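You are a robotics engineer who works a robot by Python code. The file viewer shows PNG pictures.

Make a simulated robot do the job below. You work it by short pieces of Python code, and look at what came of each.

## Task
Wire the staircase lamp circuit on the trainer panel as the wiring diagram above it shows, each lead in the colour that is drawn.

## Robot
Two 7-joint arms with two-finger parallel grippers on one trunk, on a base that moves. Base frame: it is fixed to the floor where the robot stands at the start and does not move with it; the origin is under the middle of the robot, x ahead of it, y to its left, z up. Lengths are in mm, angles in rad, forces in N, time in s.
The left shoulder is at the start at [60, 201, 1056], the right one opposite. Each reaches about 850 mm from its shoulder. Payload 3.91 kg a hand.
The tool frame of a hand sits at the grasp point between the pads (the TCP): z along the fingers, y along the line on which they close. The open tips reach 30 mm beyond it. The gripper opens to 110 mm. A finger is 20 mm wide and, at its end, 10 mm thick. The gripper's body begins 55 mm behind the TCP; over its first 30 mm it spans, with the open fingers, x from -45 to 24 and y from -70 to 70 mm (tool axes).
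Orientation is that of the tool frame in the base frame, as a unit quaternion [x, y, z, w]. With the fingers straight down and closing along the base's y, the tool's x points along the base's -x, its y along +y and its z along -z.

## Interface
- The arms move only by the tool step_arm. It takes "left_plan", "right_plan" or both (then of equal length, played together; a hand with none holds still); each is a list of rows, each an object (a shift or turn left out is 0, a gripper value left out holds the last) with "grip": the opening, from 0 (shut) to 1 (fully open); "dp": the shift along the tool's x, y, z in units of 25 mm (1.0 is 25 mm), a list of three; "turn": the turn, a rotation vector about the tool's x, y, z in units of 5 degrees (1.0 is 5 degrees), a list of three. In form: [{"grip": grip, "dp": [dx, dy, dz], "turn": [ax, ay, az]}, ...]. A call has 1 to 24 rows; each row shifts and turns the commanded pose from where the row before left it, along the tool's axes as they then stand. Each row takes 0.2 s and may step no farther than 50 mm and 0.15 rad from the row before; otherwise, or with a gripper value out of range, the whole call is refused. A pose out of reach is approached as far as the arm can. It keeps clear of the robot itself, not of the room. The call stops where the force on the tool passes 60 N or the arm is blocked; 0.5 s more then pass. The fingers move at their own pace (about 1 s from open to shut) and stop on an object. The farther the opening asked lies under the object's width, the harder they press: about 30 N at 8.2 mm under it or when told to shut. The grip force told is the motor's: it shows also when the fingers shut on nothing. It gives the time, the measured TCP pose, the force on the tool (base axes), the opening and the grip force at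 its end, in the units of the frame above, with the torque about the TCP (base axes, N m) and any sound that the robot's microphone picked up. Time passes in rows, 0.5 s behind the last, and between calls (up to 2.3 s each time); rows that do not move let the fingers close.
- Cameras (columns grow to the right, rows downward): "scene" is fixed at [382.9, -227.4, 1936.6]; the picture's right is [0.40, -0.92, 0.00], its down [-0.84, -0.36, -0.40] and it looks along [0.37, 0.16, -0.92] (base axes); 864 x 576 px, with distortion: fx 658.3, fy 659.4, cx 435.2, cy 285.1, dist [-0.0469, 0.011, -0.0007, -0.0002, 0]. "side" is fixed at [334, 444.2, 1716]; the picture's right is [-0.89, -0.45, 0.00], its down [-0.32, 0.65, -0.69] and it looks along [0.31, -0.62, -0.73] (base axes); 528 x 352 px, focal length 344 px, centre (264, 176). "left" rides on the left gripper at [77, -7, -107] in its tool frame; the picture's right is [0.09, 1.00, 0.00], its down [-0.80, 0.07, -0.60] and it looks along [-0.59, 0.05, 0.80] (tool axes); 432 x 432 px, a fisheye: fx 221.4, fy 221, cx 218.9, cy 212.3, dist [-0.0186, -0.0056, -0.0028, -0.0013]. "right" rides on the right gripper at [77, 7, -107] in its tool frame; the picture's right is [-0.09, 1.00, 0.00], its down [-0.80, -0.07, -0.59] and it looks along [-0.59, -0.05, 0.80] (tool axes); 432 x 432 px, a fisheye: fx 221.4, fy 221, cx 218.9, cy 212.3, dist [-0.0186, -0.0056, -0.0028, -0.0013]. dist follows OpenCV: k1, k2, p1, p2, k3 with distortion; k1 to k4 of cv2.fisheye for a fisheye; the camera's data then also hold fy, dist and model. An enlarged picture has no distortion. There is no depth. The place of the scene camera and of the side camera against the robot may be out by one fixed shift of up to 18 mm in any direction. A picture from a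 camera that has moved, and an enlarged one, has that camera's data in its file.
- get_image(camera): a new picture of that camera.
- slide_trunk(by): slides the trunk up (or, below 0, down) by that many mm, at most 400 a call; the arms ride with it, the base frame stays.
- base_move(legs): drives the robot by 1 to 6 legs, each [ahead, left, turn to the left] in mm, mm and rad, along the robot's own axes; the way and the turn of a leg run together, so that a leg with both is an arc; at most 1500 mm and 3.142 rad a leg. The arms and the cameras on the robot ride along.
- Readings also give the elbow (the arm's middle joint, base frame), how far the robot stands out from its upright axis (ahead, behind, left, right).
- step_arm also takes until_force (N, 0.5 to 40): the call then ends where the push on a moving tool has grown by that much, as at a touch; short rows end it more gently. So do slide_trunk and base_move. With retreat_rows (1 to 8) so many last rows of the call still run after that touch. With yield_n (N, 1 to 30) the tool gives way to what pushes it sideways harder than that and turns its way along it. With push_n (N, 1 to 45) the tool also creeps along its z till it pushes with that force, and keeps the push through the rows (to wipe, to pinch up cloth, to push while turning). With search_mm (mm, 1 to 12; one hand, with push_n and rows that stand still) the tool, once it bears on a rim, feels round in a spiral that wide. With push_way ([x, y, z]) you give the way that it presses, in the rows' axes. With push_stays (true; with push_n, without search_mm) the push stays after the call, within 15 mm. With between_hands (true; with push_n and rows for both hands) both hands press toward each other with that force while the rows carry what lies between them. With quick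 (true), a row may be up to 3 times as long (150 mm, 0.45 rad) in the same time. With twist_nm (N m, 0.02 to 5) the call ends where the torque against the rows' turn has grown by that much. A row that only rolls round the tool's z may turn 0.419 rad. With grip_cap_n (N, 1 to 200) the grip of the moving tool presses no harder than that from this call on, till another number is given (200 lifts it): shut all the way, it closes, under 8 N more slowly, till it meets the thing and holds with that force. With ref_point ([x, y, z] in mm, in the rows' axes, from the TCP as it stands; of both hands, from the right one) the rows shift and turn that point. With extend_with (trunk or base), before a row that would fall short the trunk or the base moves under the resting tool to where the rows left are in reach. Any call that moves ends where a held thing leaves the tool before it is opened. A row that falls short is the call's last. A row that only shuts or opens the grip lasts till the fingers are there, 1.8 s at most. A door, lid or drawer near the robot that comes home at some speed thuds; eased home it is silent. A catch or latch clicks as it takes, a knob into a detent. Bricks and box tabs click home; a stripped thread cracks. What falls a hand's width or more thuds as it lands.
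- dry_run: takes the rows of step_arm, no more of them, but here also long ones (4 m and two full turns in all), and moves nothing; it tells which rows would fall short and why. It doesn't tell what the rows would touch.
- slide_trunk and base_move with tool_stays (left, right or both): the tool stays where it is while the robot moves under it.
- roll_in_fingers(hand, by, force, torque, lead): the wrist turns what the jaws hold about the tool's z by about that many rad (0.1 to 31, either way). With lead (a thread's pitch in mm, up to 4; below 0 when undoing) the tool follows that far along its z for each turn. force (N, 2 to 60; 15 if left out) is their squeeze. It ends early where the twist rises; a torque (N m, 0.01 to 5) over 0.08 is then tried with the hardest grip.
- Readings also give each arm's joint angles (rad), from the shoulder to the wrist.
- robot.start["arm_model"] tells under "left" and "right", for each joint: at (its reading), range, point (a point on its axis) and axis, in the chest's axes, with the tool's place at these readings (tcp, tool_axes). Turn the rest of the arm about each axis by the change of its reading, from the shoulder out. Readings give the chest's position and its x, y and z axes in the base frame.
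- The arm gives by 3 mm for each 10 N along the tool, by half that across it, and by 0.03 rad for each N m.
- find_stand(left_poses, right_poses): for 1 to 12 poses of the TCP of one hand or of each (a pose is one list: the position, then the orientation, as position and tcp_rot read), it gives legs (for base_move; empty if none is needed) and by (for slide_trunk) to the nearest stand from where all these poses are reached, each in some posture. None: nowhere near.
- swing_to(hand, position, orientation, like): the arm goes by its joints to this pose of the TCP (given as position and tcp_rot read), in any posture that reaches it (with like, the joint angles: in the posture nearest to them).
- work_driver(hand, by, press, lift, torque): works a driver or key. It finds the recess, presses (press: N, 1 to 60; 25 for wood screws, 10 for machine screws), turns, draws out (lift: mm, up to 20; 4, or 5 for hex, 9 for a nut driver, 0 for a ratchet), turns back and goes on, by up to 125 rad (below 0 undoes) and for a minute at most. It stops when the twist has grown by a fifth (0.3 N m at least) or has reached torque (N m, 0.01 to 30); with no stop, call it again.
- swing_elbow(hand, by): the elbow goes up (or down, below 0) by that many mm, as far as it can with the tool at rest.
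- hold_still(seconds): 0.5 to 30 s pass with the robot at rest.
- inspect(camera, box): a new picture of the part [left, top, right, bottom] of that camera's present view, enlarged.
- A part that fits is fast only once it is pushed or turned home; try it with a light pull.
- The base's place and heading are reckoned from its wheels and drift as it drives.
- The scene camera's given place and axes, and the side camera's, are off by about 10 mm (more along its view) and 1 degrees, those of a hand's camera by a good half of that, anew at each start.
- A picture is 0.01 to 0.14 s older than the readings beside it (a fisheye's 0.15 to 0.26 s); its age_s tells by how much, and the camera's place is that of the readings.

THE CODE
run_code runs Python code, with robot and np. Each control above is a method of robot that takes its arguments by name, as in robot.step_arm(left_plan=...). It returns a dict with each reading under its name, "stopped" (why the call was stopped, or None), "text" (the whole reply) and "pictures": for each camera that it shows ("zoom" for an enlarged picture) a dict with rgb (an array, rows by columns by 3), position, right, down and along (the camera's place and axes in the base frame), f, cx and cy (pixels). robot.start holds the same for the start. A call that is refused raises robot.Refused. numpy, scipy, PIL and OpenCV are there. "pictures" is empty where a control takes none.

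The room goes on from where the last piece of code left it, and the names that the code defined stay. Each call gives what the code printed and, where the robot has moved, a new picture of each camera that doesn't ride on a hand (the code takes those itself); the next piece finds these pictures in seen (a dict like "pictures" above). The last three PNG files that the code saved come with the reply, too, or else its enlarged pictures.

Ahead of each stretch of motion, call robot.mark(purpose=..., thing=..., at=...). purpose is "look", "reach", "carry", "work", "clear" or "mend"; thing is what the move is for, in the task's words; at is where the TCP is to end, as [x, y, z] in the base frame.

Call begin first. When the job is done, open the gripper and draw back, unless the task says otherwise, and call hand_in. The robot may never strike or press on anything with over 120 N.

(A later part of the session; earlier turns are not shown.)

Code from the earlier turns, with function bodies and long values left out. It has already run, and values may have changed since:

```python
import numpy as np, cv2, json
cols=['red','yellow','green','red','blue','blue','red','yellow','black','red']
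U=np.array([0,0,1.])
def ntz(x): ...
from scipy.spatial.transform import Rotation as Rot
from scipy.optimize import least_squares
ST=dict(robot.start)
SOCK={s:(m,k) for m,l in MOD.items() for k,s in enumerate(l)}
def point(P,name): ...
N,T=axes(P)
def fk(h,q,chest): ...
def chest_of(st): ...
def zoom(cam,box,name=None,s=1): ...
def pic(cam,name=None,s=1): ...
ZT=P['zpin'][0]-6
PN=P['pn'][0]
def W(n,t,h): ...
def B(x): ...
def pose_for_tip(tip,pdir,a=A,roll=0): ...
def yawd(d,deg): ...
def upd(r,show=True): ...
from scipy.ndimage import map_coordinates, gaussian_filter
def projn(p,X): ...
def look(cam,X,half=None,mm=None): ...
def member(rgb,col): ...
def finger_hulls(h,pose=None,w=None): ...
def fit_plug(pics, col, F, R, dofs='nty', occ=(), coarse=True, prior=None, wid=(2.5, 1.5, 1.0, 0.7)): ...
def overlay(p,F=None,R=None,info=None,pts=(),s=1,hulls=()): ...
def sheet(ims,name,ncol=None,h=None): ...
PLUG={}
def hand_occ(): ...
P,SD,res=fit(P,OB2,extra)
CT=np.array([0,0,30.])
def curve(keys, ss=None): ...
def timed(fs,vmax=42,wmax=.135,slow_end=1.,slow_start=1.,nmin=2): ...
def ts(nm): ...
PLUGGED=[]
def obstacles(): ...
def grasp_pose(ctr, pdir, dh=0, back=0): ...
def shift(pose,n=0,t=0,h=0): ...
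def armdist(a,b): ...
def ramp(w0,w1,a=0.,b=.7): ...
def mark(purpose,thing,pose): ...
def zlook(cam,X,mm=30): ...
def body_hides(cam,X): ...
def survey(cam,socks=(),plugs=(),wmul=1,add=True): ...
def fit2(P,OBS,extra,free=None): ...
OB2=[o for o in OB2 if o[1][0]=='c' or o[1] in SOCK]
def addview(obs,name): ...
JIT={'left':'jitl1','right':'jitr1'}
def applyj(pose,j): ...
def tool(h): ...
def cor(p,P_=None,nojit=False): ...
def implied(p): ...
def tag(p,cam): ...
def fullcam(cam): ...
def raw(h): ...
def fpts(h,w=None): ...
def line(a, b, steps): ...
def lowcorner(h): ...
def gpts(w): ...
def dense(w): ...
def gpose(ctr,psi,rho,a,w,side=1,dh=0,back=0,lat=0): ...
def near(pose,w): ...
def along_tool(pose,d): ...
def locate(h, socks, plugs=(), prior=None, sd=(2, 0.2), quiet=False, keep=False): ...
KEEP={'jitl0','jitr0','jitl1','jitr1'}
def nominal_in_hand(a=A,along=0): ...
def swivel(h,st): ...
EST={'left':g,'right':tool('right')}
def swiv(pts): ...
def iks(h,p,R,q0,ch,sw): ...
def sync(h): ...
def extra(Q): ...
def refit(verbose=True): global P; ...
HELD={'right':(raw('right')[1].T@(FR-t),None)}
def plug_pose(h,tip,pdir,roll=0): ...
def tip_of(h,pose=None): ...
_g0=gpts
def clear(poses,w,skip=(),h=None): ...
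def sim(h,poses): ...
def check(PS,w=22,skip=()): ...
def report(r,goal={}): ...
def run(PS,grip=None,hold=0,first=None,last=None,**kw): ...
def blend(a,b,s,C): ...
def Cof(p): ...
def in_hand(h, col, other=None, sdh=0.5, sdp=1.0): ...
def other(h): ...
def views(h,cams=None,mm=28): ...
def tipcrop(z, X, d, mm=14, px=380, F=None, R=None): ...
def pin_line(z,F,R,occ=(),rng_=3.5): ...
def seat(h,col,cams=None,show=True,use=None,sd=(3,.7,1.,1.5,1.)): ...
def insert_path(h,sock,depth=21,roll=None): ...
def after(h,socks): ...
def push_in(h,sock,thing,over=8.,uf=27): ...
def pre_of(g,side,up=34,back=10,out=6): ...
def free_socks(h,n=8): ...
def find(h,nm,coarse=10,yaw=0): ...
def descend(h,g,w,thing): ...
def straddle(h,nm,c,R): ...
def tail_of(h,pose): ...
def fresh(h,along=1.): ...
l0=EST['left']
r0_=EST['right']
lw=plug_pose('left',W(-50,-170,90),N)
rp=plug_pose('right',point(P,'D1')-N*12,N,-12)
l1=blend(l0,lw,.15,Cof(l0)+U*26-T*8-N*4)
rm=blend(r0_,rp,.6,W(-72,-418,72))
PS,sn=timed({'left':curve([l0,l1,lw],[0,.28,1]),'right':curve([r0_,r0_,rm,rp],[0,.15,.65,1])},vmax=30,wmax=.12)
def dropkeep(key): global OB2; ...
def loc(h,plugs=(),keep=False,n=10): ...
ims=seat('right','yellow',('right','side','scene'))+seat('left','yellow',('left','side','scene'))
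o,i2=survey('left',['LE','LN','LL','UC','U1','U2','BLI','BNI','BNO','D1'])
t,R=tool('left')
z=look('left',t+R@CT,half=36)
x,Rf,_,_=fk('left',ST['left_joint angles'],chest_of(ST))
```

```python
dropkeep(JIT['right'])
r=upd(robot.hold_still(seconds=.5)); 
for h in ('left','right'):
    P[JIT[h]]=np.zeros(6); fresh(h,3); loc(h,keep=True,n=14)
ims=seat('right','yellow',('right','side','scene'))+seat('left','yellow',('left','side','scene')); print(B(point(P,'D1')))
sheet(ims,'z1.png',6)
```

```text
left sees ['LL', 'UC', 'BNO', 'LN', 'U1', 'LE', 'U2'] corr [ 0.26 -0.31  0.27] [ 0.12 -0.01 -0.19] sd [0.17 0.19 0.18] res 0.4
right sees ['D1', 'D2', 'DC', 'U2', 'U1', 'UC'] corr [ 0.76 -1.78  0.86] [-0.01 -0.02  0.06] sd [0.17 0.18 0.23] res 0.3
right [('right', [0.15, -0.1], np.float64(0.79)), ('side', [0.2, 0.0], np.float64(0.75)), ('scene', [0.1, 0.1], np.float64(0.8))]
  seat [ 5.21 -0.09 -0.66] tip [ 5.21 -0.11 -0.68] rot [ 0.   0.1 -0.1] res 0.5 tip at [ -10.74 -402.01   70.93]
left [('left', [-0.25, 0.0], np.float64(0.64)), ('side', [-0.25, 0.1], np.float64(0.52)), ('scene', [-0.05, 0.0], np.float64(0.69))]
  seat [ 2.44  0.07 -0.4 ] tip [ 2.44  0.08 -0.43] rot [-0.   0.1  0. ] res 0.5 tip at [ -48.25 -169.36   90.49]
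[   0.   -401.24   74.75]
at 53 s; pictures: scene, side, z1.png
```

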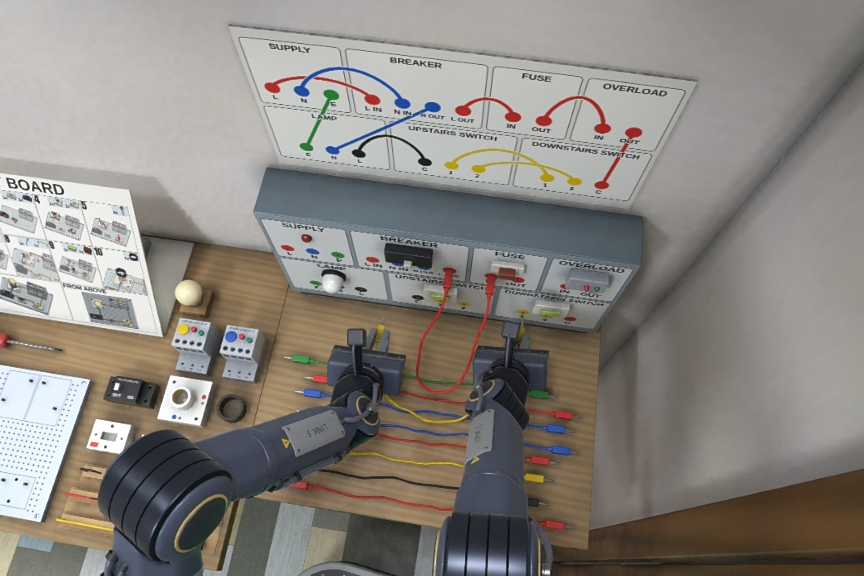

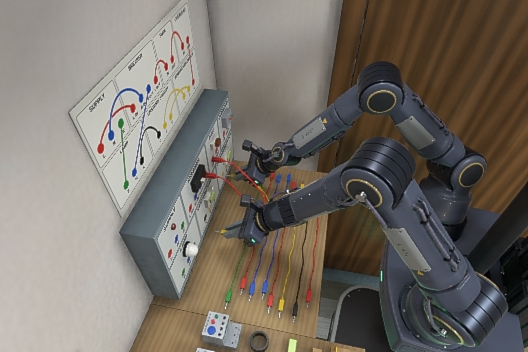

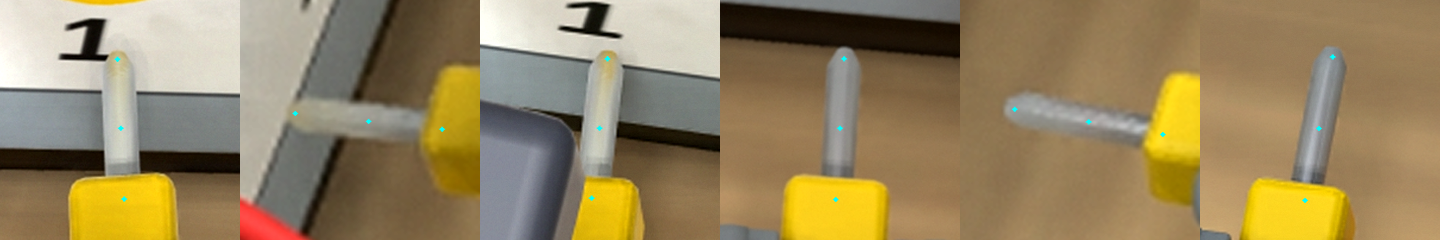

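```python
def push_in(h,sock,thing,over=8.,uf=27):
    ps,at=insert_path(h,sock,depth=0); ps=ps[:-8]+[at(d) for d in (-1.8,1,5,9.5,14,18,21.5,17.5+over-1.2,17.5+over,17.5+over,21,17.5)]
    cl=clear(ps[:-6],11,('panel',)); assert all(v[0]>3 for k,v in cl.items()),cl
    mark('work',thing,at(17.5)); r=run({h:ps},until_force=uf)
    ok=r['stopped'] is None and 'snap' in str(r.get('heard')); S=point(P,sock)
    if ok: PLUGGED.append(sock)
    print('HOME' if ok else 'CHECK')
    return ok,[tipcrop(look(c,S-N*8,mm=30),S-N*8,None,mm=25,px=240)[0] for c in(h,'side','scene')]
ok,ims=push_in('right','D1','yellow lead into DOWNSTAIRS SWITCH 1'); sheet(ims,'z1.png')
```

```text
t 55.9 stopped None {'heard': 'snap'} chest z 1052.4
   right cam-goal [-1.   0.8  0.2] read-goal [ 0.3 -1.6  0.5] F [-6.4  0.2  1.2] w 10.8 29.8 q [-0.4  1.  -0.4  1.5 -2.3  0.2 -1. ] elbow [-404. -385.  467.] sw 0
HOME
at 56 s; pictures: scene, side, z1.png
```

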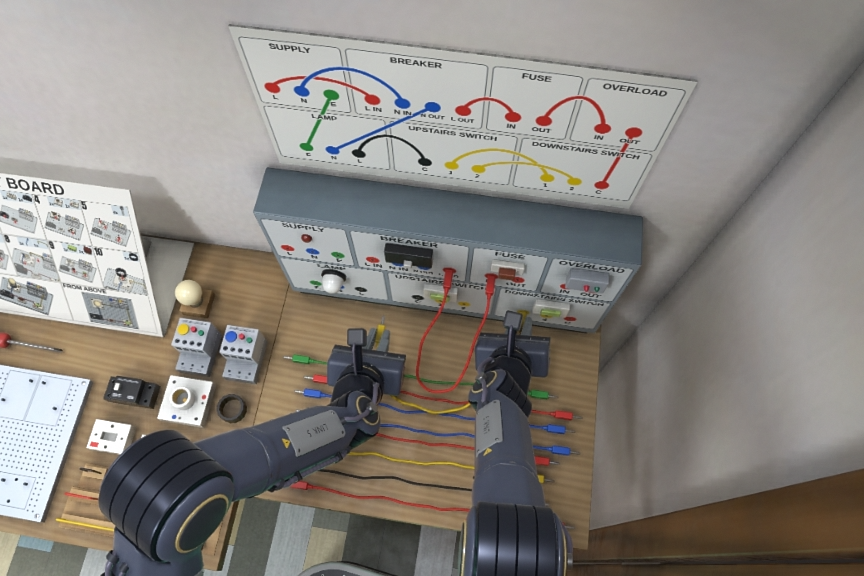

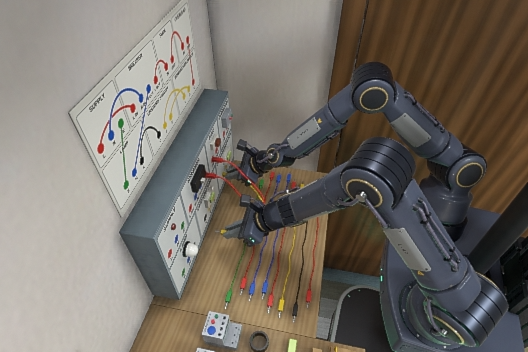

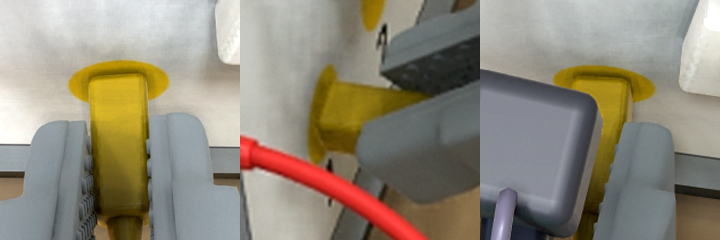

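```python
HELD['right']=None
a=EST['right']; rw=pose_for_tip(W(-105,-500,85),yawd(N,-38)); r1=along_tool(a,-34); r2=blend(a,rw,.5,W(-95,-448,105))
l0=EST['left']; lp=plug_pose('left',point(P,'U1')-N*12,N,-25); lm=blend(l0,lp,.7,W(-58,-222,82))
PS,sn=timed({'right':curve([a,r1,r2,rw],[0,.28,.62,1]),'left':curve([l0,l0,lm,lp],[0,.15,.68,1])},vmax=30,wmax=.12)
if check(PS,skip=('plugD1',)):
    mark('carry','yellow lead into UPSTAIRS SWITCH 1',lp); r=run(PS,first={'right':22},hold=2)
    loc('left',keep=True,n=12); ims=seat('left','yellow',('left','side','scene')); print(B(point(P,'U1')))
    sheet(ims+[pic('left')['rgb']],'z1.png',4,300)
```

```text
rows 9 arms apart 153 at 3 R elbow t -385
   right {'panel': (11.8, 0), 'dsw': (7.7, 1)} ikerr 0.0 q end [-0.5  0.9 -0.5  1.8 -1.8  0.6 -0.7] min J4 J5 J6 J7 [ 1.55 -2.36  0.26 -0.93]
   left {'panel': (12.0, 9)} ikerr 0.0 q end [-0.5  1.  -0.2  1.7 -2.7  0.4  0.1] min J4 J5 J6 J7 [ 1.67 -2.67  0.41 -0.76]
t 59.3 stopped None {'left_mean force': [-0.08, -0.52, -0.32], 'right_mean force': [-0.1, -0.16, 0.01]} chest z 1052.5
   right cam-goal [-0.1 -1.9  1.8] read-goal [-0.7 -0.   1.2] F [ 0.5  0.2 -0.7] w 21.9 0.0 q [-0.5  0.9 -0.5  1.8 -1.8  0.6 -0.8] elbow [-439. -380.  504.] sw 0
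   left cam-goal [ 1.8  0.6 -0.2] read-goal [-0.4 -0.6 -0.6] F [-0.4  0.3 -1.5] w 11.1 30.0 q [-0.2  1.   0.1  1.7 -2.5  0.5 -0.3] elbow [-342.  -31.  452.] sw -23
left sees ['U1', 'UC', 'U2', 'LL', 'LN', 'D2'] corr [-1.3  -0.35 -0.28] [ 0.08  0.03 -0.02] sd [0.11 0.16 0.19] res 0.4
left [('left', [-0.3, 0.1], np.float64(0.67)), ('side', [-0.35, -0.1], np.float64(0.74)), ('scene', [-0.25, 0.1], np.float64(0.81))]
  seat [ 2.57  0.06 -0.36] tip [ 2.57  0.11 -0.31] rot [ 0.  -0.1  0.1] res 0.5 tip at [ -11.38 -259.03   74.44]
[   0.   -259.29   74.75]
at 59 s; pictures: scene, side, z1.png
```

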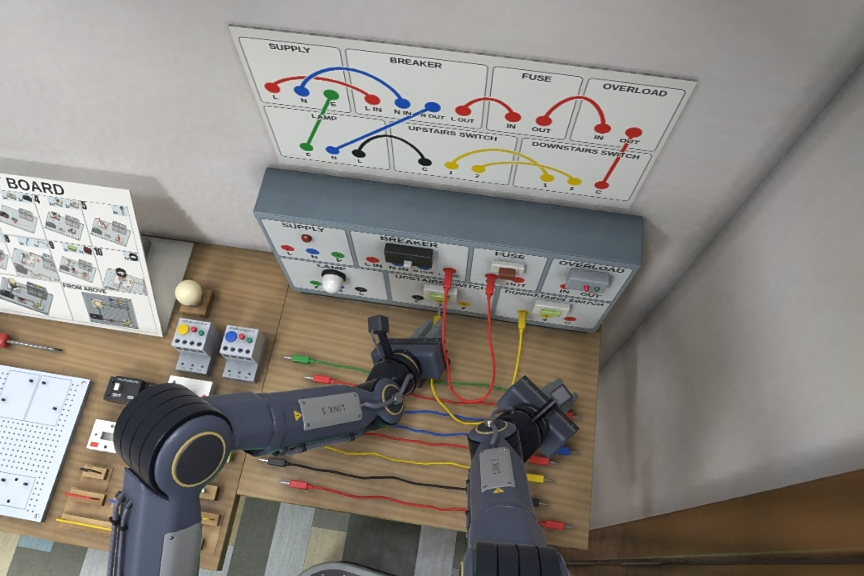

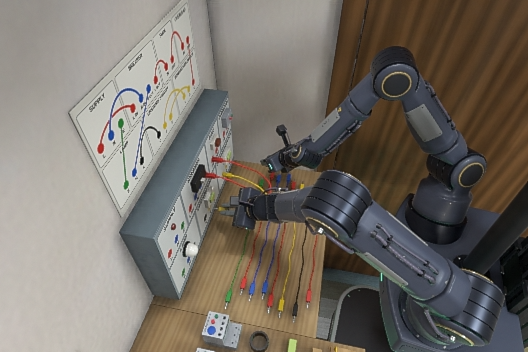

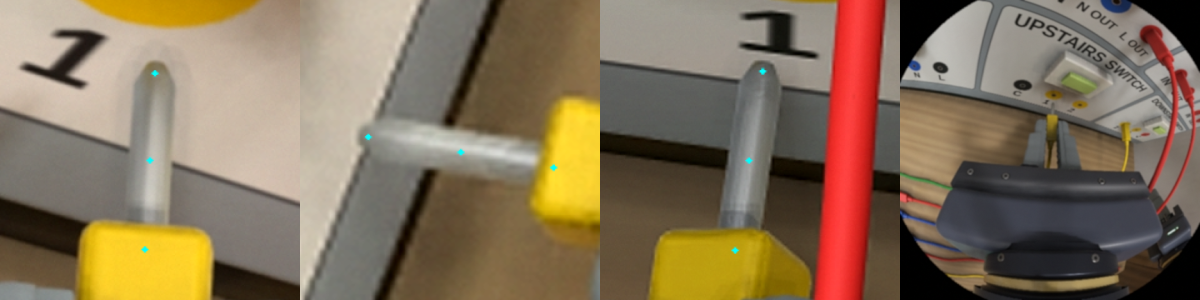

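```python
ps,at=insert_path('left','U1'); print(clear([at(18)],22))
ok,ims=push_in('left','U1','yellow lead into UPSTAIRS SWITCH 1'); sheet(ims,'z1.png')
```

```text
{'panel': (8.6, 0), 'usw': (5.5, 0)}
t 62.6 stopped None {'heard': 'snap'} chest z 1052.4
   left cam-goal [ 0.9 -1.3  0.8] read-goal [-0.2  0.1 -0.6] F [-0.2  0.3 -2.3] w 11.1 29.8 q [-0.2  1.   0.   1.6 -2.4  0.4 -0.4] elbow [-340.  -38.  447.] sw -21
HOME
at 63 s; pictures: scene, side, z1.png
```

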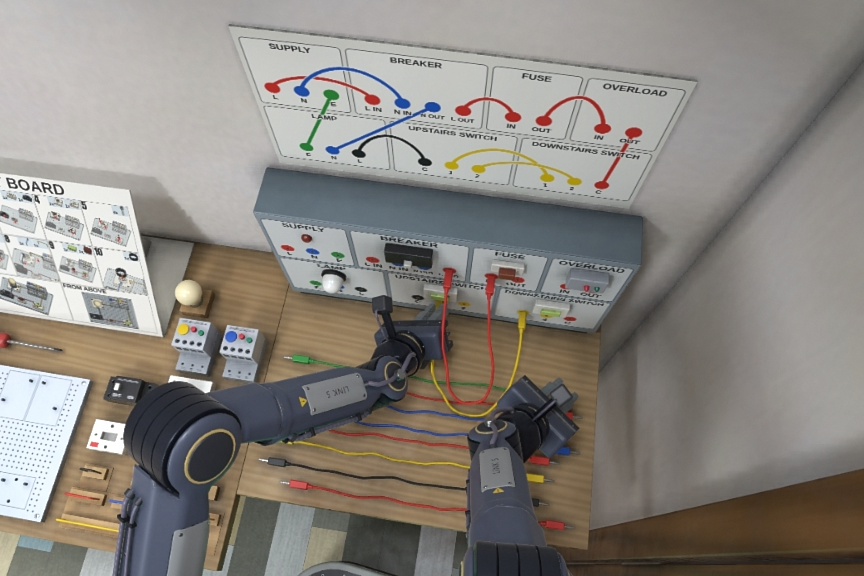

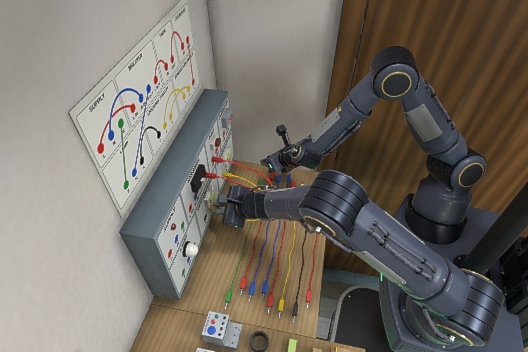

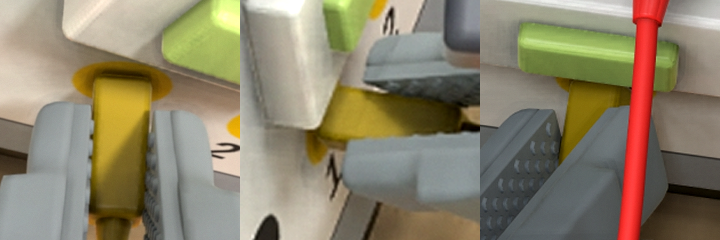

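```python
def setplug(nm,c,R): P['c'+nm]=ntz(c)[:2]; PLUG[nm]=R
def frozen():
    # from here on the map of the panel and the cameras is fixed; plugs may move
    pass
def scan(names,cams=('scene','side'),coarse=12):
    for nm in names:
        for cam in cams:
            R=PLUG[nm]; X=point(P,'c'+nm); z=look(cam,X,mm=40)
            try: F2,R2,inf=fit_plug([z],cols[int(nm[1])],X+15*R[:,0],R,coarse=coarse,wid=(3,2.5,1.5,1,.7))
            except Exception as e: continue
            c=F2-15*R2[:,0]
            if inf['n']>(75 if cols[int(nm[1])]!='black' else 55) and inf['med']<.42:
                side=1 if nm[0]=='L' else -1
                print(nm,cam,B(c)[:2].round(1),'moved',(B(c)-B(X))[:2].round(1),'yaw',np.degrees(np.arctan2(R2[:,0]@N,side*R2[:,0]@T)).round(1),end=' | '); setplug(nm,c,R2); break
        else: print(nm,'unseen',end=' | ')
    print()
refit(); 
for h in EST: sync(h)
scan(['L2','L3','L4','R2','R3','R4'])
HELD['left']=None
gR=gpose(point(P,'cR2'),12,0,40,24,side=-1); pre=pre_of(gR,-1)
a=EST['left']; lw=pose_for_tip(W(-95,5,70),yawd(T,-48)); l1=along_tool(a,-34); l2=blend(a,lw,.5,W(-105,-140,105)); r0_=EST['right']
PS,sn=timed({'left':curve([a,l1,l2,lw],[0,.22,.6,1]),'right':curve([r0_,r0_,pre],[0,.4,1])},vmax=36,wmax=.12)
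if check(PS,24,skip=('plugU1',)):
    mark('reach','green lead, right plug',pre); r=run(PS,{'right':25},first={'left':22},hold=1)
    loc('right'); c,R,yw,inf,im=find('right','R2')
    sheet([im,pic('left')['rgb'],pic('right')['rgb']],'z1.png',3,360)
```

```text
{'ang': [14.78], 'pn': [742.36], 'ztop': [1003.96], 'zbot': [873.9], 'zpin': [805.18], 'pitch': [40.0], 'tS': [-16.12], 'tB': [-151.13], 'tF': [-336.12], 'tO': [-452.13], 'tLa': [-39.13], 'tU': [-219.23], 'tD': [-401.19], 'cscene': [12.04, 11.29, -12.17, -0.3, 0.39, 0.02], 'cside': [7.72, 4.6, -21.13, -0.1, -0.25, -0.1], 'cleft': [4.51, 0.54, -8.41, 0.07, 0.07, 0.14], 'cright': [-0.49, 0.23, -3.85, 0.25, -0.22, -0.55], 'fing': [-0.03, 9.72, 0.81, 30.08]} rms 0.4
L2 scene [-120.   -28.5] moved [0.  0.2] yaw 1.3 | numpy/_core/fromnumeric.py:3860: RuntimeWarning: Mean of empty slice.
  return _methods._mean(a, axis=axis, dtype=dtype,
numpy/_core/_methods.py:144: RuntimeWarning: invalid value encountered in scalar divide
  ret = ret.dtype.type(ret / rcount)
L3 side [-150.1  -72.5] moved [0.1 0. ] yaw -1.3 | L4 side [-177.   -61.8] moved [-0.2  0. ] yaw -1.4 | R2 unseen | R3 side [-150.1 -493.6] moved [-0.1  0.2] yaw 1.7 | R4 side [-175.4 -483.1] moved [0.2 0. ] yaw 0.3 | 
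rows 12 arms apart 149 at 10 R elbow t -381
   left {'panel': (9.2, 0), 'usw': (3.8, 1)} ikerr 0.0 q end [-0.2  0.8  0.   1.9 -1.7  1.1 -0.7] min J4 J5 J6 J7 [ 1.56 -2.46  0.42 -0.72]
   right {} ikerr 0.0 q end [-0.5  1.2 -0.3  1.3 -1.   1.1 -0.9] min J4 J5 J6 J7 [ 1.3  -1.85  0.56 -0.88]
t 66.1 stopped None {} chest z 1052.5
   left cam-goal [0.6 1.1 0.4] read-goal [-0.  -0.5  2.3] F [0.6 0.2 1.5] w 21.8 0.1 q [-0.4  0.9 -0.2  1.9 -1.6  0.9 -0.7] elbow [-382.  -41.  495.] sw -9
   right cam-goal [-0.   0.9  0. ] read-goal [-0.6 -0.1  1.5] F [0.3 0.2 0. ] w 25.0 0.1 q [-0.5  1.2 -0.3  1.3 -1.   1.1 -0.9] elbow [-379. -328.  417.] sw 2
right sees ['D2', 'DC', 'U2'] corr [-0.05 -0.19  0.72] [-0.09 -0.04  0.08] sd [0.22 0.29 0.33] res 0.2
R2 at [-120.18 -449.53] moved [0.2  0.13] yaw 1.3 108 0.26
at 66 s; pictures: scene, side, z1.png
```

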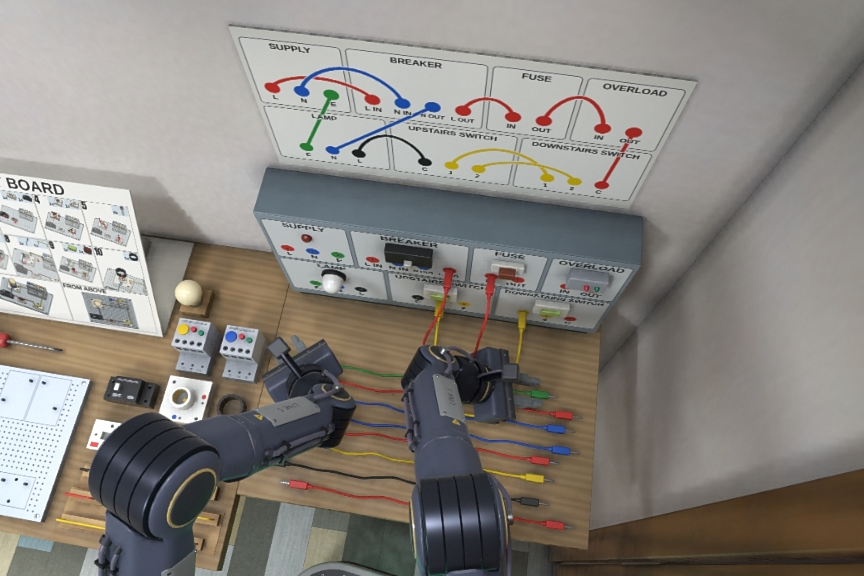

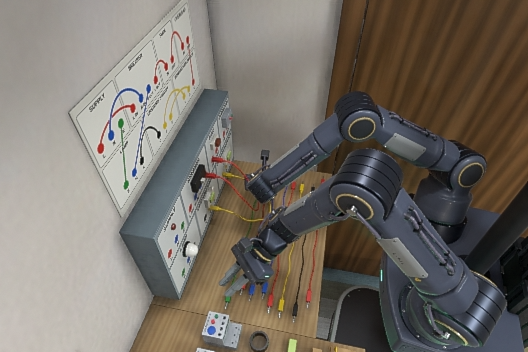

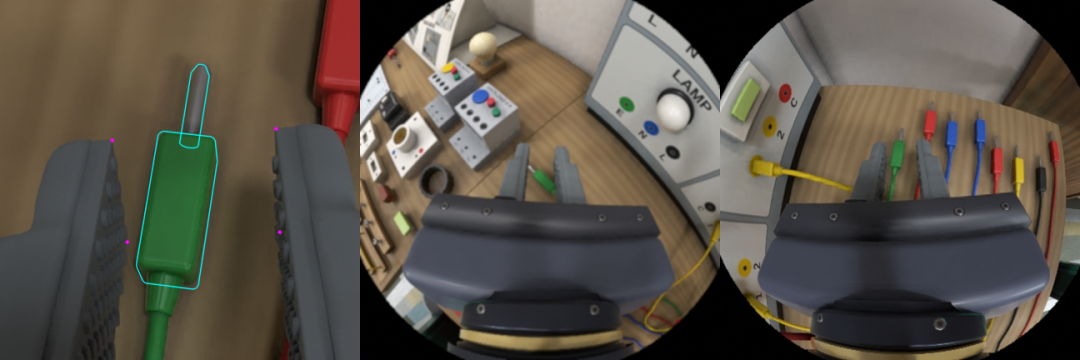

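```python
g=gpose(c+N*.7,12,0,40,25,side=-1); r=descend('right',g,25,'green lead, right plug')
sheet([straddle('right','R2',c,R),pic('right')['rgb']],'z1.png',2,300)
```

```text
{'table(fing)': (-4.0, 14)}
t 69.4 stopped stopped in row 14 (right hand): the force on the tool changed by as much as was asked; the commanded pose now lies on the row's line, as far along as the tool got {} chest z 1052.5
   right cam-goal [-0.1  0.3  2.5] read-goal [ 0.7 -1.6  5.5] F [-0.4 -0.7 -0.1] w 25.0 0.2 q [-0.5  1.3 -0.3  1.2 -1.1  1.1 -0.9] elbow [-365. -334.  393.] sw 1
seen off [-1.05 -0.37] 108 0.4
at 69 s; pictures: scene, side, z1.png
```

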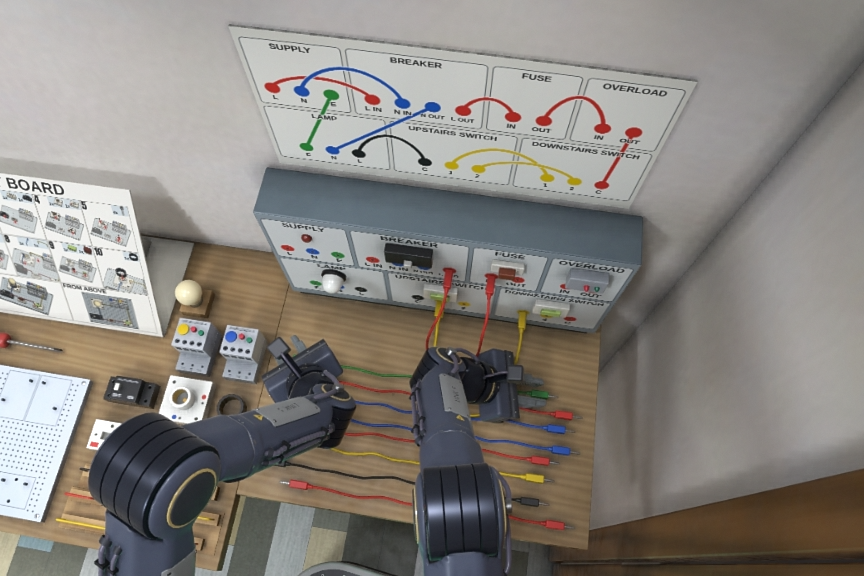

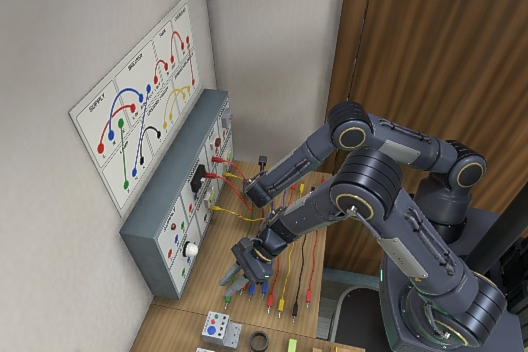

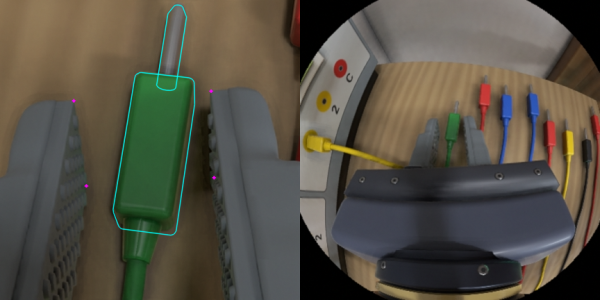

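```python
fresh('right',2); a=EST['right']; hold=plug_pose('right',W(-165,-430,42),yawd(N,-30)); up=blend(a,hold,.15,Cof(a)+U*22+T*4-N*8)
gL=gpose(point(P,'cL2')-T*2-N*2,12,0,40,22); pre=pre_of(gL,1,out=2); l0=EST['left']
PS,sn=timed({'right':curve([a,up,hold,hold],[0,.25,.85,1]),'left':curve([l0,l0,pre],[0,.25,1])},vmax=28,wmax=.12)
print('cable span',np.linalg.norm(tail_of('right',hold)-point(P,'cL2')+T*23))
if check(PS,22):
    mark('carry','green lead for SUPPLY E to LAMP E',hold); r=run(PS,first={'right':0},hold=1)
    loc('left'); c,R,yw,inf,im=find('left','L2',12,-6)
    sheet([im,pic('left')['rgb'],pic('right')['rgb']],'z1.png',3,360); zoom('scene',[280,290,600,503],'z2.png')
```

```text
cable span 364.552199067915
rows 12 arms apart 146 at 4 R elbow t -347
   right {'table(fing)': (-0.6, 0)} ikerr 0.0 q end [-0.6  0.9 -0.4  2.1 -2.2  0.7 -0.3] min J4 J5 J6 J7 [ 1.24 -2.17  0.7  -0.86]
   left {} ikerr 0.0 q end [-0.4  1.1 -0.2  1.4 -1.1  1.3 -0.7] min J4 J5 J6 J7 [ 1.38 -1.64  0.88 -0.71]
t 72.8 stopped None {} chest z 1052.5
   right cam-goal [1.2 0.9 0.4] read-goal [ 0.  -0.7  0.9] F [-0.3 -0.  -0.2] w 10.6 29.4 q [-0.7  1.  -0.5  2.1 -2.2  0.7 -0.3] elbow [-440. -330.  497.] sw -3
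   left cam-goal [-0.4 -0.2  1. ] read-goal [-0.7 -0.6  2.6] F [0.1 0.2 0.8] w 21.8 0.1 q [-0.4  1.1 -0.2  1.4 -1.1  1.3 -0.7] elbow [-338.  -90.  427.] sw -11
left sees ['LE', 'LN', 'LL'] corr [-0.53 -1.64  0.62] [ 0.4   0.03 -0.45] sd [0.51 0.66 0.52] res 2.6
L2 at [-120.85  -36.51] moved [-0.8  -8.04] yaw 12.0 108 0.28
at 73 s; pictures: scene, side, z1.png, z2.png
```

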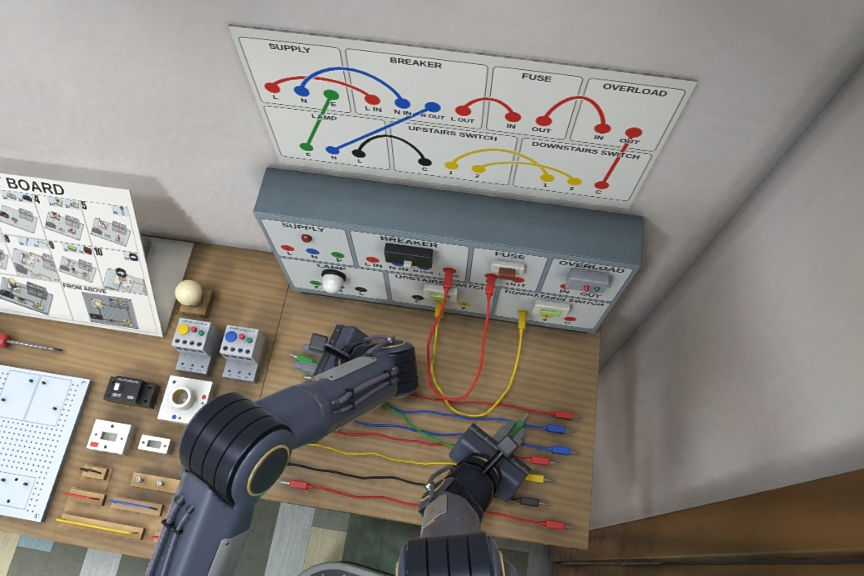

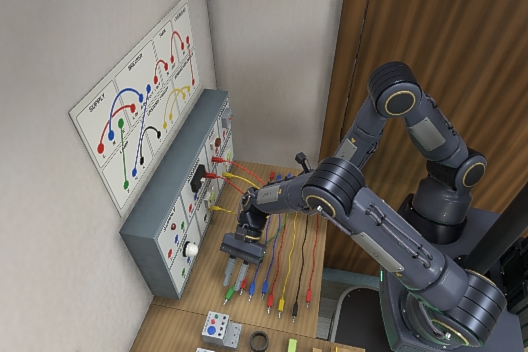

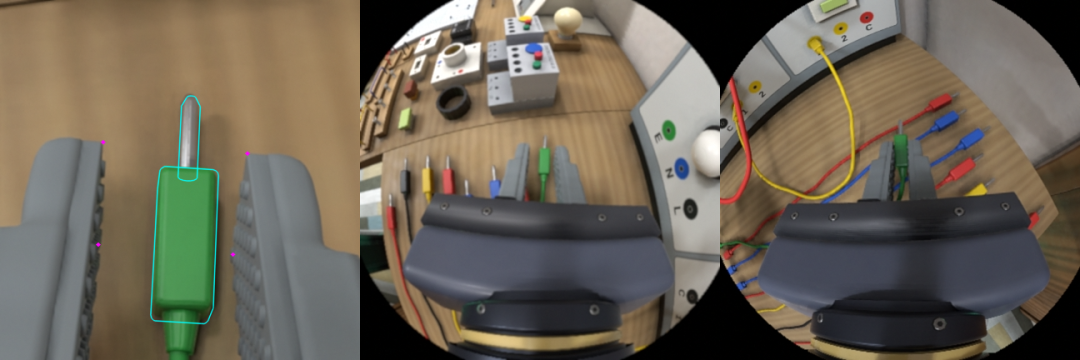

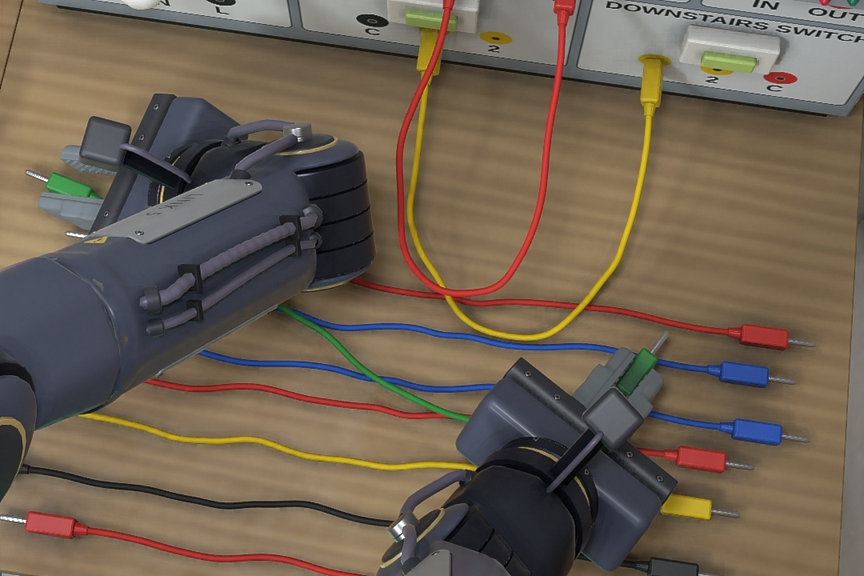

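```python
g=gpose(c+N*.5,12,0,40,22); r=descend('left',g,22,'green lead, left plug')
sheet([straddle('left','L2',c,R),pic('left')['rgb']],'z1.png',2,300)
```

```text
{'table(fing)': (-4.0, 14)}
t 75.9 stopped stopped in row 13 (left hand): the force on the tool changed by as much as was asked; the commanded pose now lies on the row's line, as far along as the tool got {} chest z 1052.4
   left cam-goal [0.9 1.  4.6] read-goal [-0.3  0.5  5.3] F [ 0.8  0.1 -0.1] w 21.8 0.0 q [-0.3  1.2 -0.2  1.3 -1.1  1.3 -0.7] elbow [-327.  -96.  400.] sw -10
seen off [-0.34 -1.38] 108 0.31
at 76 s; pictures: scene, side, z1.png
```

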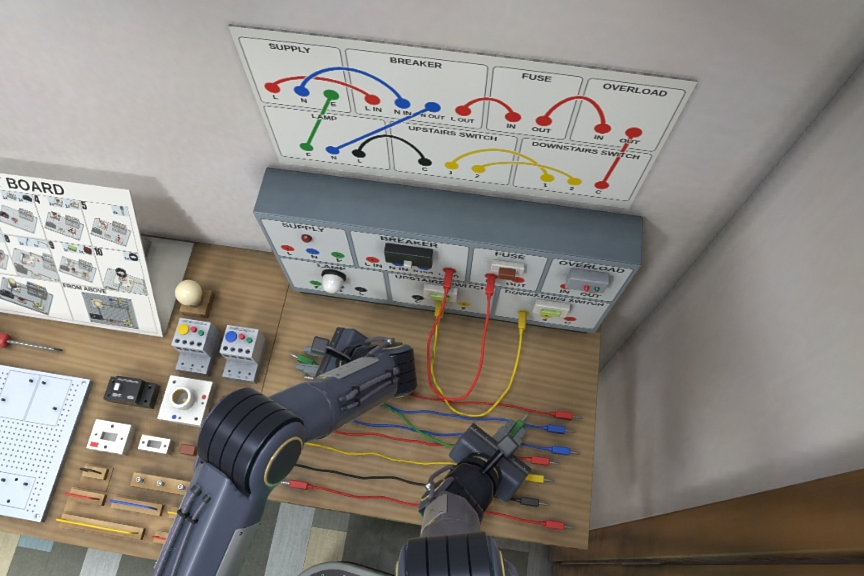

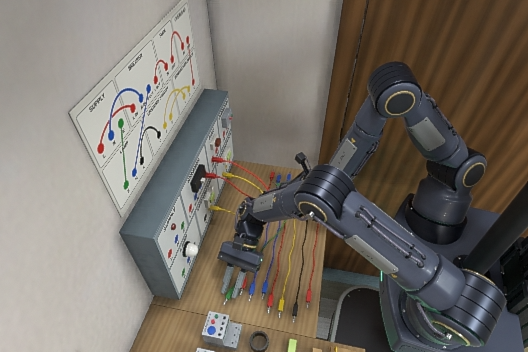

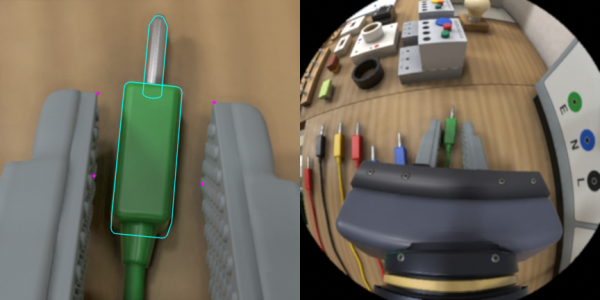

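```python
def spans(PS):
    n=len(next(iter(PS.values()))); tl={h:[tail_of(h,p) if HELD.get(h) else None for p in PS.get(h,[EST[h]]*n)] for h in('left','right')}
    return [round(np.linalg.norm(a-b)) for a,b in zip(tl['left'],tl['right'])]
def tipkey(h,n,t,hh,yaw,roll=0): return plug_pose(h,W(n,t,hh),yawd(N,yaw),roll)
fresh('left',2); l0=EST['left']; r0_=EST['right']
lp=plug_pose('left',point(P,'LE')-N*12,N,18); l1=blend(l0,lp,.12,Cof(l0)+U*24-T*8); lm=tipkey('left',-70,-40,66,22,12)
rw=tipkey('right',-95,-232,205,0); r1=tipkey('right',-185,-395,115,-22); r2=tipkey('right',-178,-305,192,-10)
PS,sn=timed({'left':curve([l0,l1,lm,lp],[0,.2,.66,1]),'right':curve([r0_,r1,r2,rw],[0,.35,.66,1])},vmax=32,wmax=.12); print(spans(PS))
if check(PS) and max(spans(PS))<372:
    mark('carry','green lead into LAMP E',lp); r=run(PS,first={'left':0},hold=2)
    loc('left',keep=False); loc('right',keep=False); ims=seat('left','green')+seat('right','green',('right','side','scene')); print(B(point(P,'LE')))
    sheet(ims,'z1.png',8,200)
```

```text
[358, 357, 350, 341, 335, 329, 320, 311, 301, 291, 279, 267, 256, 249, 247]
rows 14 arms apart 119 at 10 R elbow t -344
   left {'panel': (12.0, 14), 'table(fing)': (-0.6, 0)} ikerr 0.0 q end [-0.3  0.8 -0.2  1.8 -2.2  0.6 -1.1] min J4 J5 J6 J7 [ 1.33 -2.21  0.6  -1.08]
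   right {} ikerr 0.0 q end [-1.   0.7 -0.5  1.8 -1.3  0.3 -1.5] min J4 J5 J6 J7 [ 1.8  -2.19  0.29 -1.49]
at 76 s; pictures: scene, side
```

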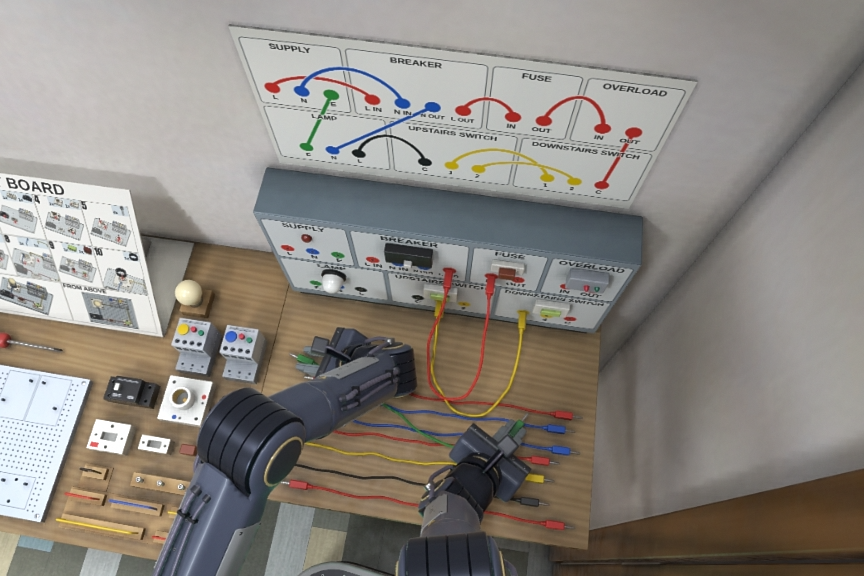

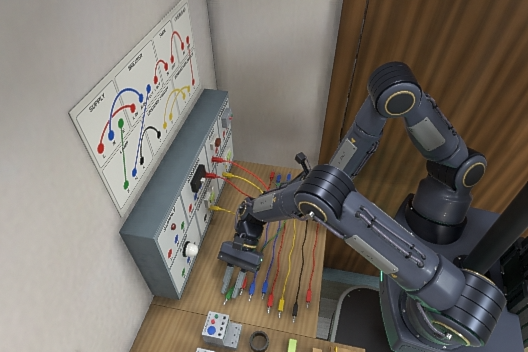

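```python
lp=plug_pose('left',point(P,'LE')-N*12,N,8); l1=blend(l0,lp,.15,Cof(l0)+U*24-T*8); lm=tipkey('left',-72,-42,62,12,5)
rw=tipkey('right',-95,-240,205,0); r1=tipkey('right',-185,-398,115,-20); r2=tipkey('right',-175,-310,192,-6)
PS,sn=timed({'left':curve([l0,l1,lm,lp],[0,.16,.6,1]),'right':curve([r0_,r1,r2,rw],[0,.4,.7,1])},vmax=32,wmax=.125); print(spans(PS))
if check(PS) and max(spans(PS))<372:
    mark('carry','green lead into LAMP E',lp); r=run(PS,first={'left':0},hold=2)
    loc('left'); loc('right'); ims=seat('left','green')+seat('right','green',('right','side','scene')); print(B(point(P,'LE')))
    sheet(ims,'z1.png',8,200)
```

```text
[358, 357, 352, 349, 346, 344, 343, 341, 339, 333, 324, 312, 297, 281, 267, 257, 253]
rows 16 arms apart 157 at 4 R elbow t -351
   left {'panel': (12.0, 16), 'table(fing)': (-0.6, 0)} ikerr 0.0 q end [-0.2  0.8 -0.3  1.8 -2.4  0.5 -0.8] min J4 J5 J6 J7 [ 1.33 -2.42  0.48 -0.81]
   right {} ikerr 0.0 q end [-1.   0.7 -0.5  1.8 -1.4  0.3 -1.5] min J4 J5 J6 J7 [ 1.81 -2.23  0.28 -1.48]
t 80.2 stopped None {'left_mean force': [0.39, 0.65, 0.01], 'right_mean force': [0.02, 0.14, -0.13]} chest z 1051.8
   left cam-goal [-1.   3.1  2. ] read-goal [0.1 2.1 2.7] F [-0.4 -0.1  0. ] w 11.0 30.3 q [-0.3  0.8 -0.3  1.8 -2.5  0.5 -0.7] elbow [-378.   -7.  496.] sw -7
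   right cam-goal [1.2 2.4 2.4] read-goal [1.6 0.2 2.5] F [-0.6 -0.4 -0.7] w 10.6 29.7 q [-1.   0.7 -0.5  1.8 -1.4  0.3 -1.5] elbow [-534. -334.  559.] sw -1
left sees ['LE', 'LL', 'UC'] corr [ 0.97  0.24 -0.76] [-0.   -0.   -0.01] sd [0.29 0.24 0.42] res 0.4
right sees ['BNO', 'BNI', 'BLI', 'FO', 'SE', 'UC', 'U2', 'SN', 'LL', 'OI'] corr [ 0.75 -0.9  -1.19] [ 0.1  -0.01 -0.09] sd [0.12 0.23 0.18] res 0.4
left [('left', [-0.25, 0.0], np.float64(0.58)), ('right', [-1.05, 0.2], np.float64(0.55)), ('side', [-0.7, 0.1], np.float64(0.78)), ('scene', [-0.95, 0.2], np.float64(0.72))]
  seat [ 1.73  0.31 -1.01] tip [ 1.73  0.38 -1.01] rot [-0.  -0.   0.2] res 2.1 tip at [-12.2  -35.    75.86]
right [('right', [0.2, 0.0], np.float64(0.83)), ('side', [0.05, -1.2], np.float64(0.71)), ('scene', [0.05, 0.0], np.float64(0.65))]
  seat [ 1.91 -0.04 -0.54] tip [ 1.91 -0.08 -0.19] rot [-0.  -1.1 -0.1] res 4.1 tip at [ -93.11 -238.76  206.66]
[  0.   -39.13  74.72]
at 80 s; pictures: scene, side, z1.png
```

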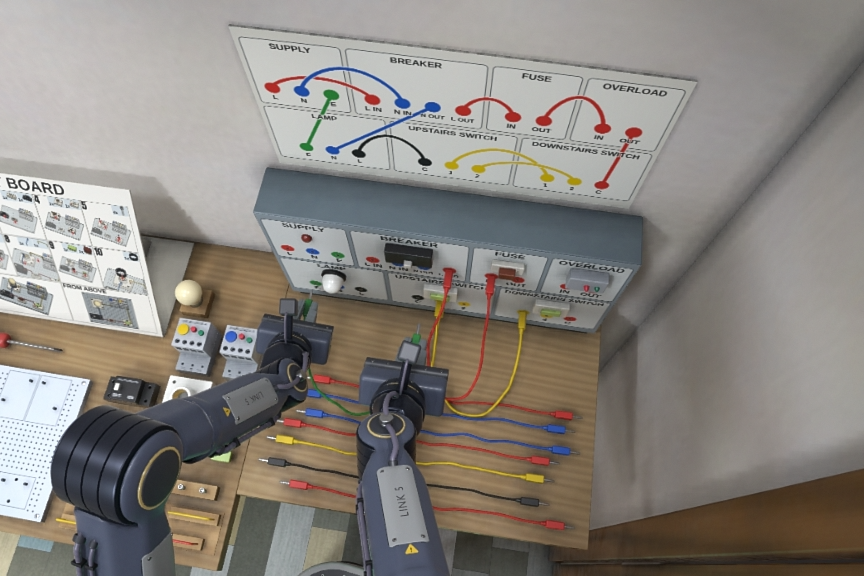

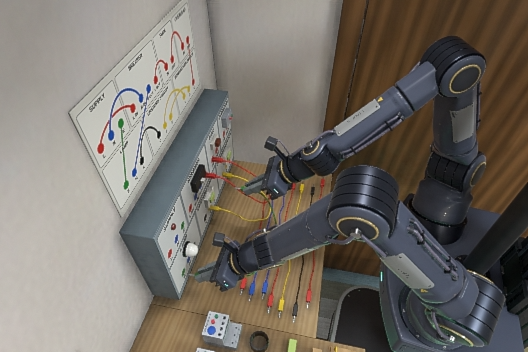

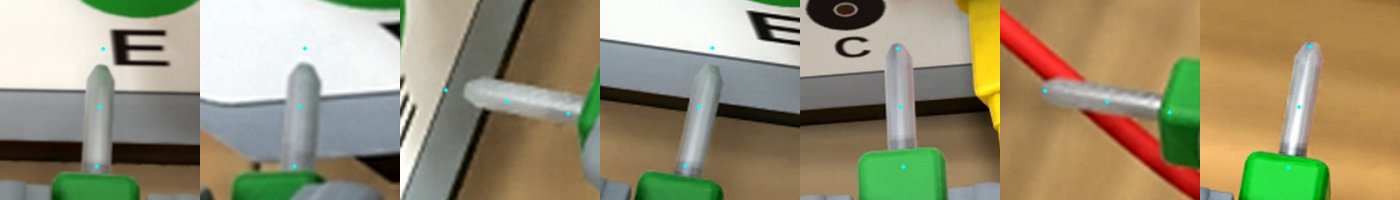

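```python
def front_edge(z,col,F,R):
    c=cor(z); m=member(z['rgb'],col); s=np.arange(-12,9,.1); pr=0
    for y in (-4.2,-3.4,3.4,4.2):
        uv=projn(c,F+(s[:,None]-.35)*R[:,0]+y*R[:,1]+5.65*R[:,2]); pr=pr+map_coordinates(m,[uv[:,1],uv[:,0]],order=1,mode='nearest')
    g=-np.gradient(gaussian_filter(pr,3)); return s[g.argmax()]-.2
def seat(h,col,cams=None,use=None,sd=(3,.7,.6,.5,.5),reset=True):
    if reset: fresh(h,2)
    zs,F,R=views(h,cams); t,Rt=tool(h); F=F+R[:,0]*front_edge(zs[0],col,F,R)
    F,R,inf=fit_plug(zs[:1],col,F,R,dofs='t',occ=[finger_hulls(h)[-1]],coarse=False,prior=[5,.7,.5,1,1,1.5],wid=(1.2,.7))
    L=[pin_line(z,F,R,finger_hulls(h)[:4],rng_=2.5) for z in zs]; print(h,[(l['cam'],np.round(l['off'],2).tolist(),float(round(l['score'],2))) for l in L if l])
    L=[l for l in L if l and l['score']>.45 and abs(l['off'][1])<1.05 and (use is None or l['cam'] in use)]
    def mv(x): Rn=R@Rot.from_rotvec(np.radians([0,x[3],x[4]])).as_matrix(); return F-18*R[:,0]+R@x[:3]+18*Rn[:,0],Rn
    def f(x):
        Fn,Rn=mv(x); r=[]
        for l in L:
            e=[(projn(l['c'],Fn+s*Rn[:,0])-q)@l['nr']/l['k'] for s,q in zip((3,15),l['pts'])]
            r+=[(e[0]+e[1])/2/(.1 if l['cam']==h else .3),(e[1]-e[0])/(.15 if l['cam']==h else .25)]
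        r+=[(projn(c,Fn+Rn@X)-q)@nr/k/.8 for c,X,q,nr,k in inf['pts'] if X[0]>-.8]
        return np.r_[r,x/np.array(sd)]
    s=least_squares(f,np.zeros(5),loss='soft_l1'); F,R=mv(s.x); HELD[h]=(Rt.T@(F-t),Rt.T@R); n0,m0=nominal_in_hand()
    SEAT[h]=dict(res=np.abs(s.fun[:2*len(L)]).max() if L else 9,n=len(L))
    print('  seat',(m0.T@(HELD[h][0]-n0)).round(2),'rot',np.degrees(Rot.from_matrix(m0.T@HELD[h][1]).as_rotvec()).round(1),'res',round(SEAT[h]['res'],1),'tip at',B(tip_of(h)))
    return [tipcrop(z,F+9*R[:,0],None,mm=16,px=240,F=F,R=R)[0] for z in zs]
SEAT={}
loc('left',n=14); ims=seat('left','green'); print(B(point(P,'LE'))); sheet(ims,'z1.png',4); seat('right','green',('right','scene'));
```

```text
left sees ['LE', 'LL', 'UC'] corr [ 0.96  0.32 -0.67] [ 0.    0.   -0.02] sd [0.29 0.24 0.42] res 0.4
left [('left', [0.45, 0.1], 0.66), ('right', [-0.4, -0.1], 0.51), ('side', [-0.1, 0.1], 0.76), ('scene', [-0.35, 0.2], 0.76)]
  seat [-2.08  0.22 -0.85] rot [0.  0.1 0.2] res 1.9 tip at [-16.03 -35.06  76.02]
[  0.   -39.13  74.72]
right [('right', [-0.05, 0.0], 0.83), ('scene', [-0.2, 0.0], 0.65)]
  seat [ 1.84 -0.06 -0.57] rot [0. 0. 0.] res 0.5 tip at [ -93.18 -238.74  206.28]
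at 80 s; pictures: z1.png
```

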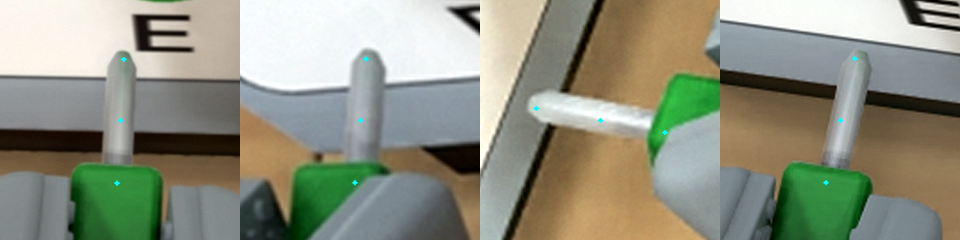

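```python
ok,ims=push_in('left','LE','green lead into LAMP E'); sheet(ims,'z1.png')
```

```text
Traceback (most recent call last):
  File "code64", line 2, in <module>
    ok,ims=push_in('left','LE','green lead into LAMP E'); sheet(ims,'z1.png')
           ~~~~~~~^^^^^^^^^^^^^^^^^^^^^^^^^^^^^^^^^^^^^^
  File "code54", line 4, in push_in
    cl=clear(ps[:-6],11,('panel',)); assert all(v[0]>3 for k,v in cl.items()),cl
                                            ~~~^^^^^^^^^^^^^^^^^^^^^^^^^^^^^^
AssertionError: {'bulb': (1.8, 9)}
at 80 s; pictures: none, as the robot has not moved
```

```python
_FE=np.array([[x,s,z] for s in(-1,1) for x in(-10,10) for z in np.arange(-50,29,4)],float)
def clear(poses,w,skip=(),h=None):
    G,nf=_g0(w); E=np.r_[_FE*[1,w/2,1],_FE*[1,0,1]+np.c_[0*_FE[:,0],_FE[:,1]*(w/2+np.where(_FE[:,2]>5,10,15)),0*_FE[:,0]]]; G=np.r_[E,G]; nf+=len(E)
    if h and HELD.get(h): f,r=HELD[h]; G=np.r_[[f+r@np.array(v,float) for v in ([18,0,0],[9,0,0],[0,6,6],[0,-6,6],[0,6,-6],[0,-6,-6])],G]; nf+=6
    ob=obstacles(); ob.pop('bulb'); best={}
    for k,(p,R) in enumerate(poses):
        X=p+G@R.T; b=np.stack([X@N-PN,X@T,X[:,2]-ZT],1)
        ds={n:np.linalg.norm(np.maximum(0,np.maximum(np.array(lo)-b,b-np.array(hi))),axis=1).min() for n,(lo,hi) in ob.items() if n not in skip}
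        rad=np.hypot(b[:,1]-ts('LN'),b[:,2]-(P['zbot'][0]-ZT+50))
        ds['bulb']=min((np.hypot(rad,np.minimum(0,b[:,0]+15))-18.5).min(),np.hypot(np.maximum(0,rad-23),np.minimum(0,b[:,0]+7)).min())
        ds['table(body)']=b[nf:,2].min(); ds['table(fing)']=b[:nf,2].min()
        for n,d in ds.items():
            if n not in best or d<best[n][0]: best[n]=(round(float(d),1),k)
    return {n:v for n,v in best.items() if v[0]<15}
ps,at=insert_path('left','LE'); print(clear([at(18)],11),clear([at(18)],22))
ok,ims=push_in('left','LE','green lead into LAMP E'); sheet(ims,'z1.png')
```

```text
{'panel': (4.0, 0), 'bulb': (11.5, 0)} {'panel': (3.9, 0), 'bulb': (9.8, 0)}
t 83.5 stopped None {'heard': 'snap'} chest z 1051.8
   left cam-goal [ 0.5 -0.4  0.6] read-goal [-1.3 -1.3 -0.1] F [-2.2  2.   3.3] w 11.0 29.8 q [-0.3  0.9 -0.4  1.7 -2.4  0.4 -0.8] elbow [-368.  -12.  483.] sw -4
HOME
at 84 s; pictures: scene, side, z1.png
```

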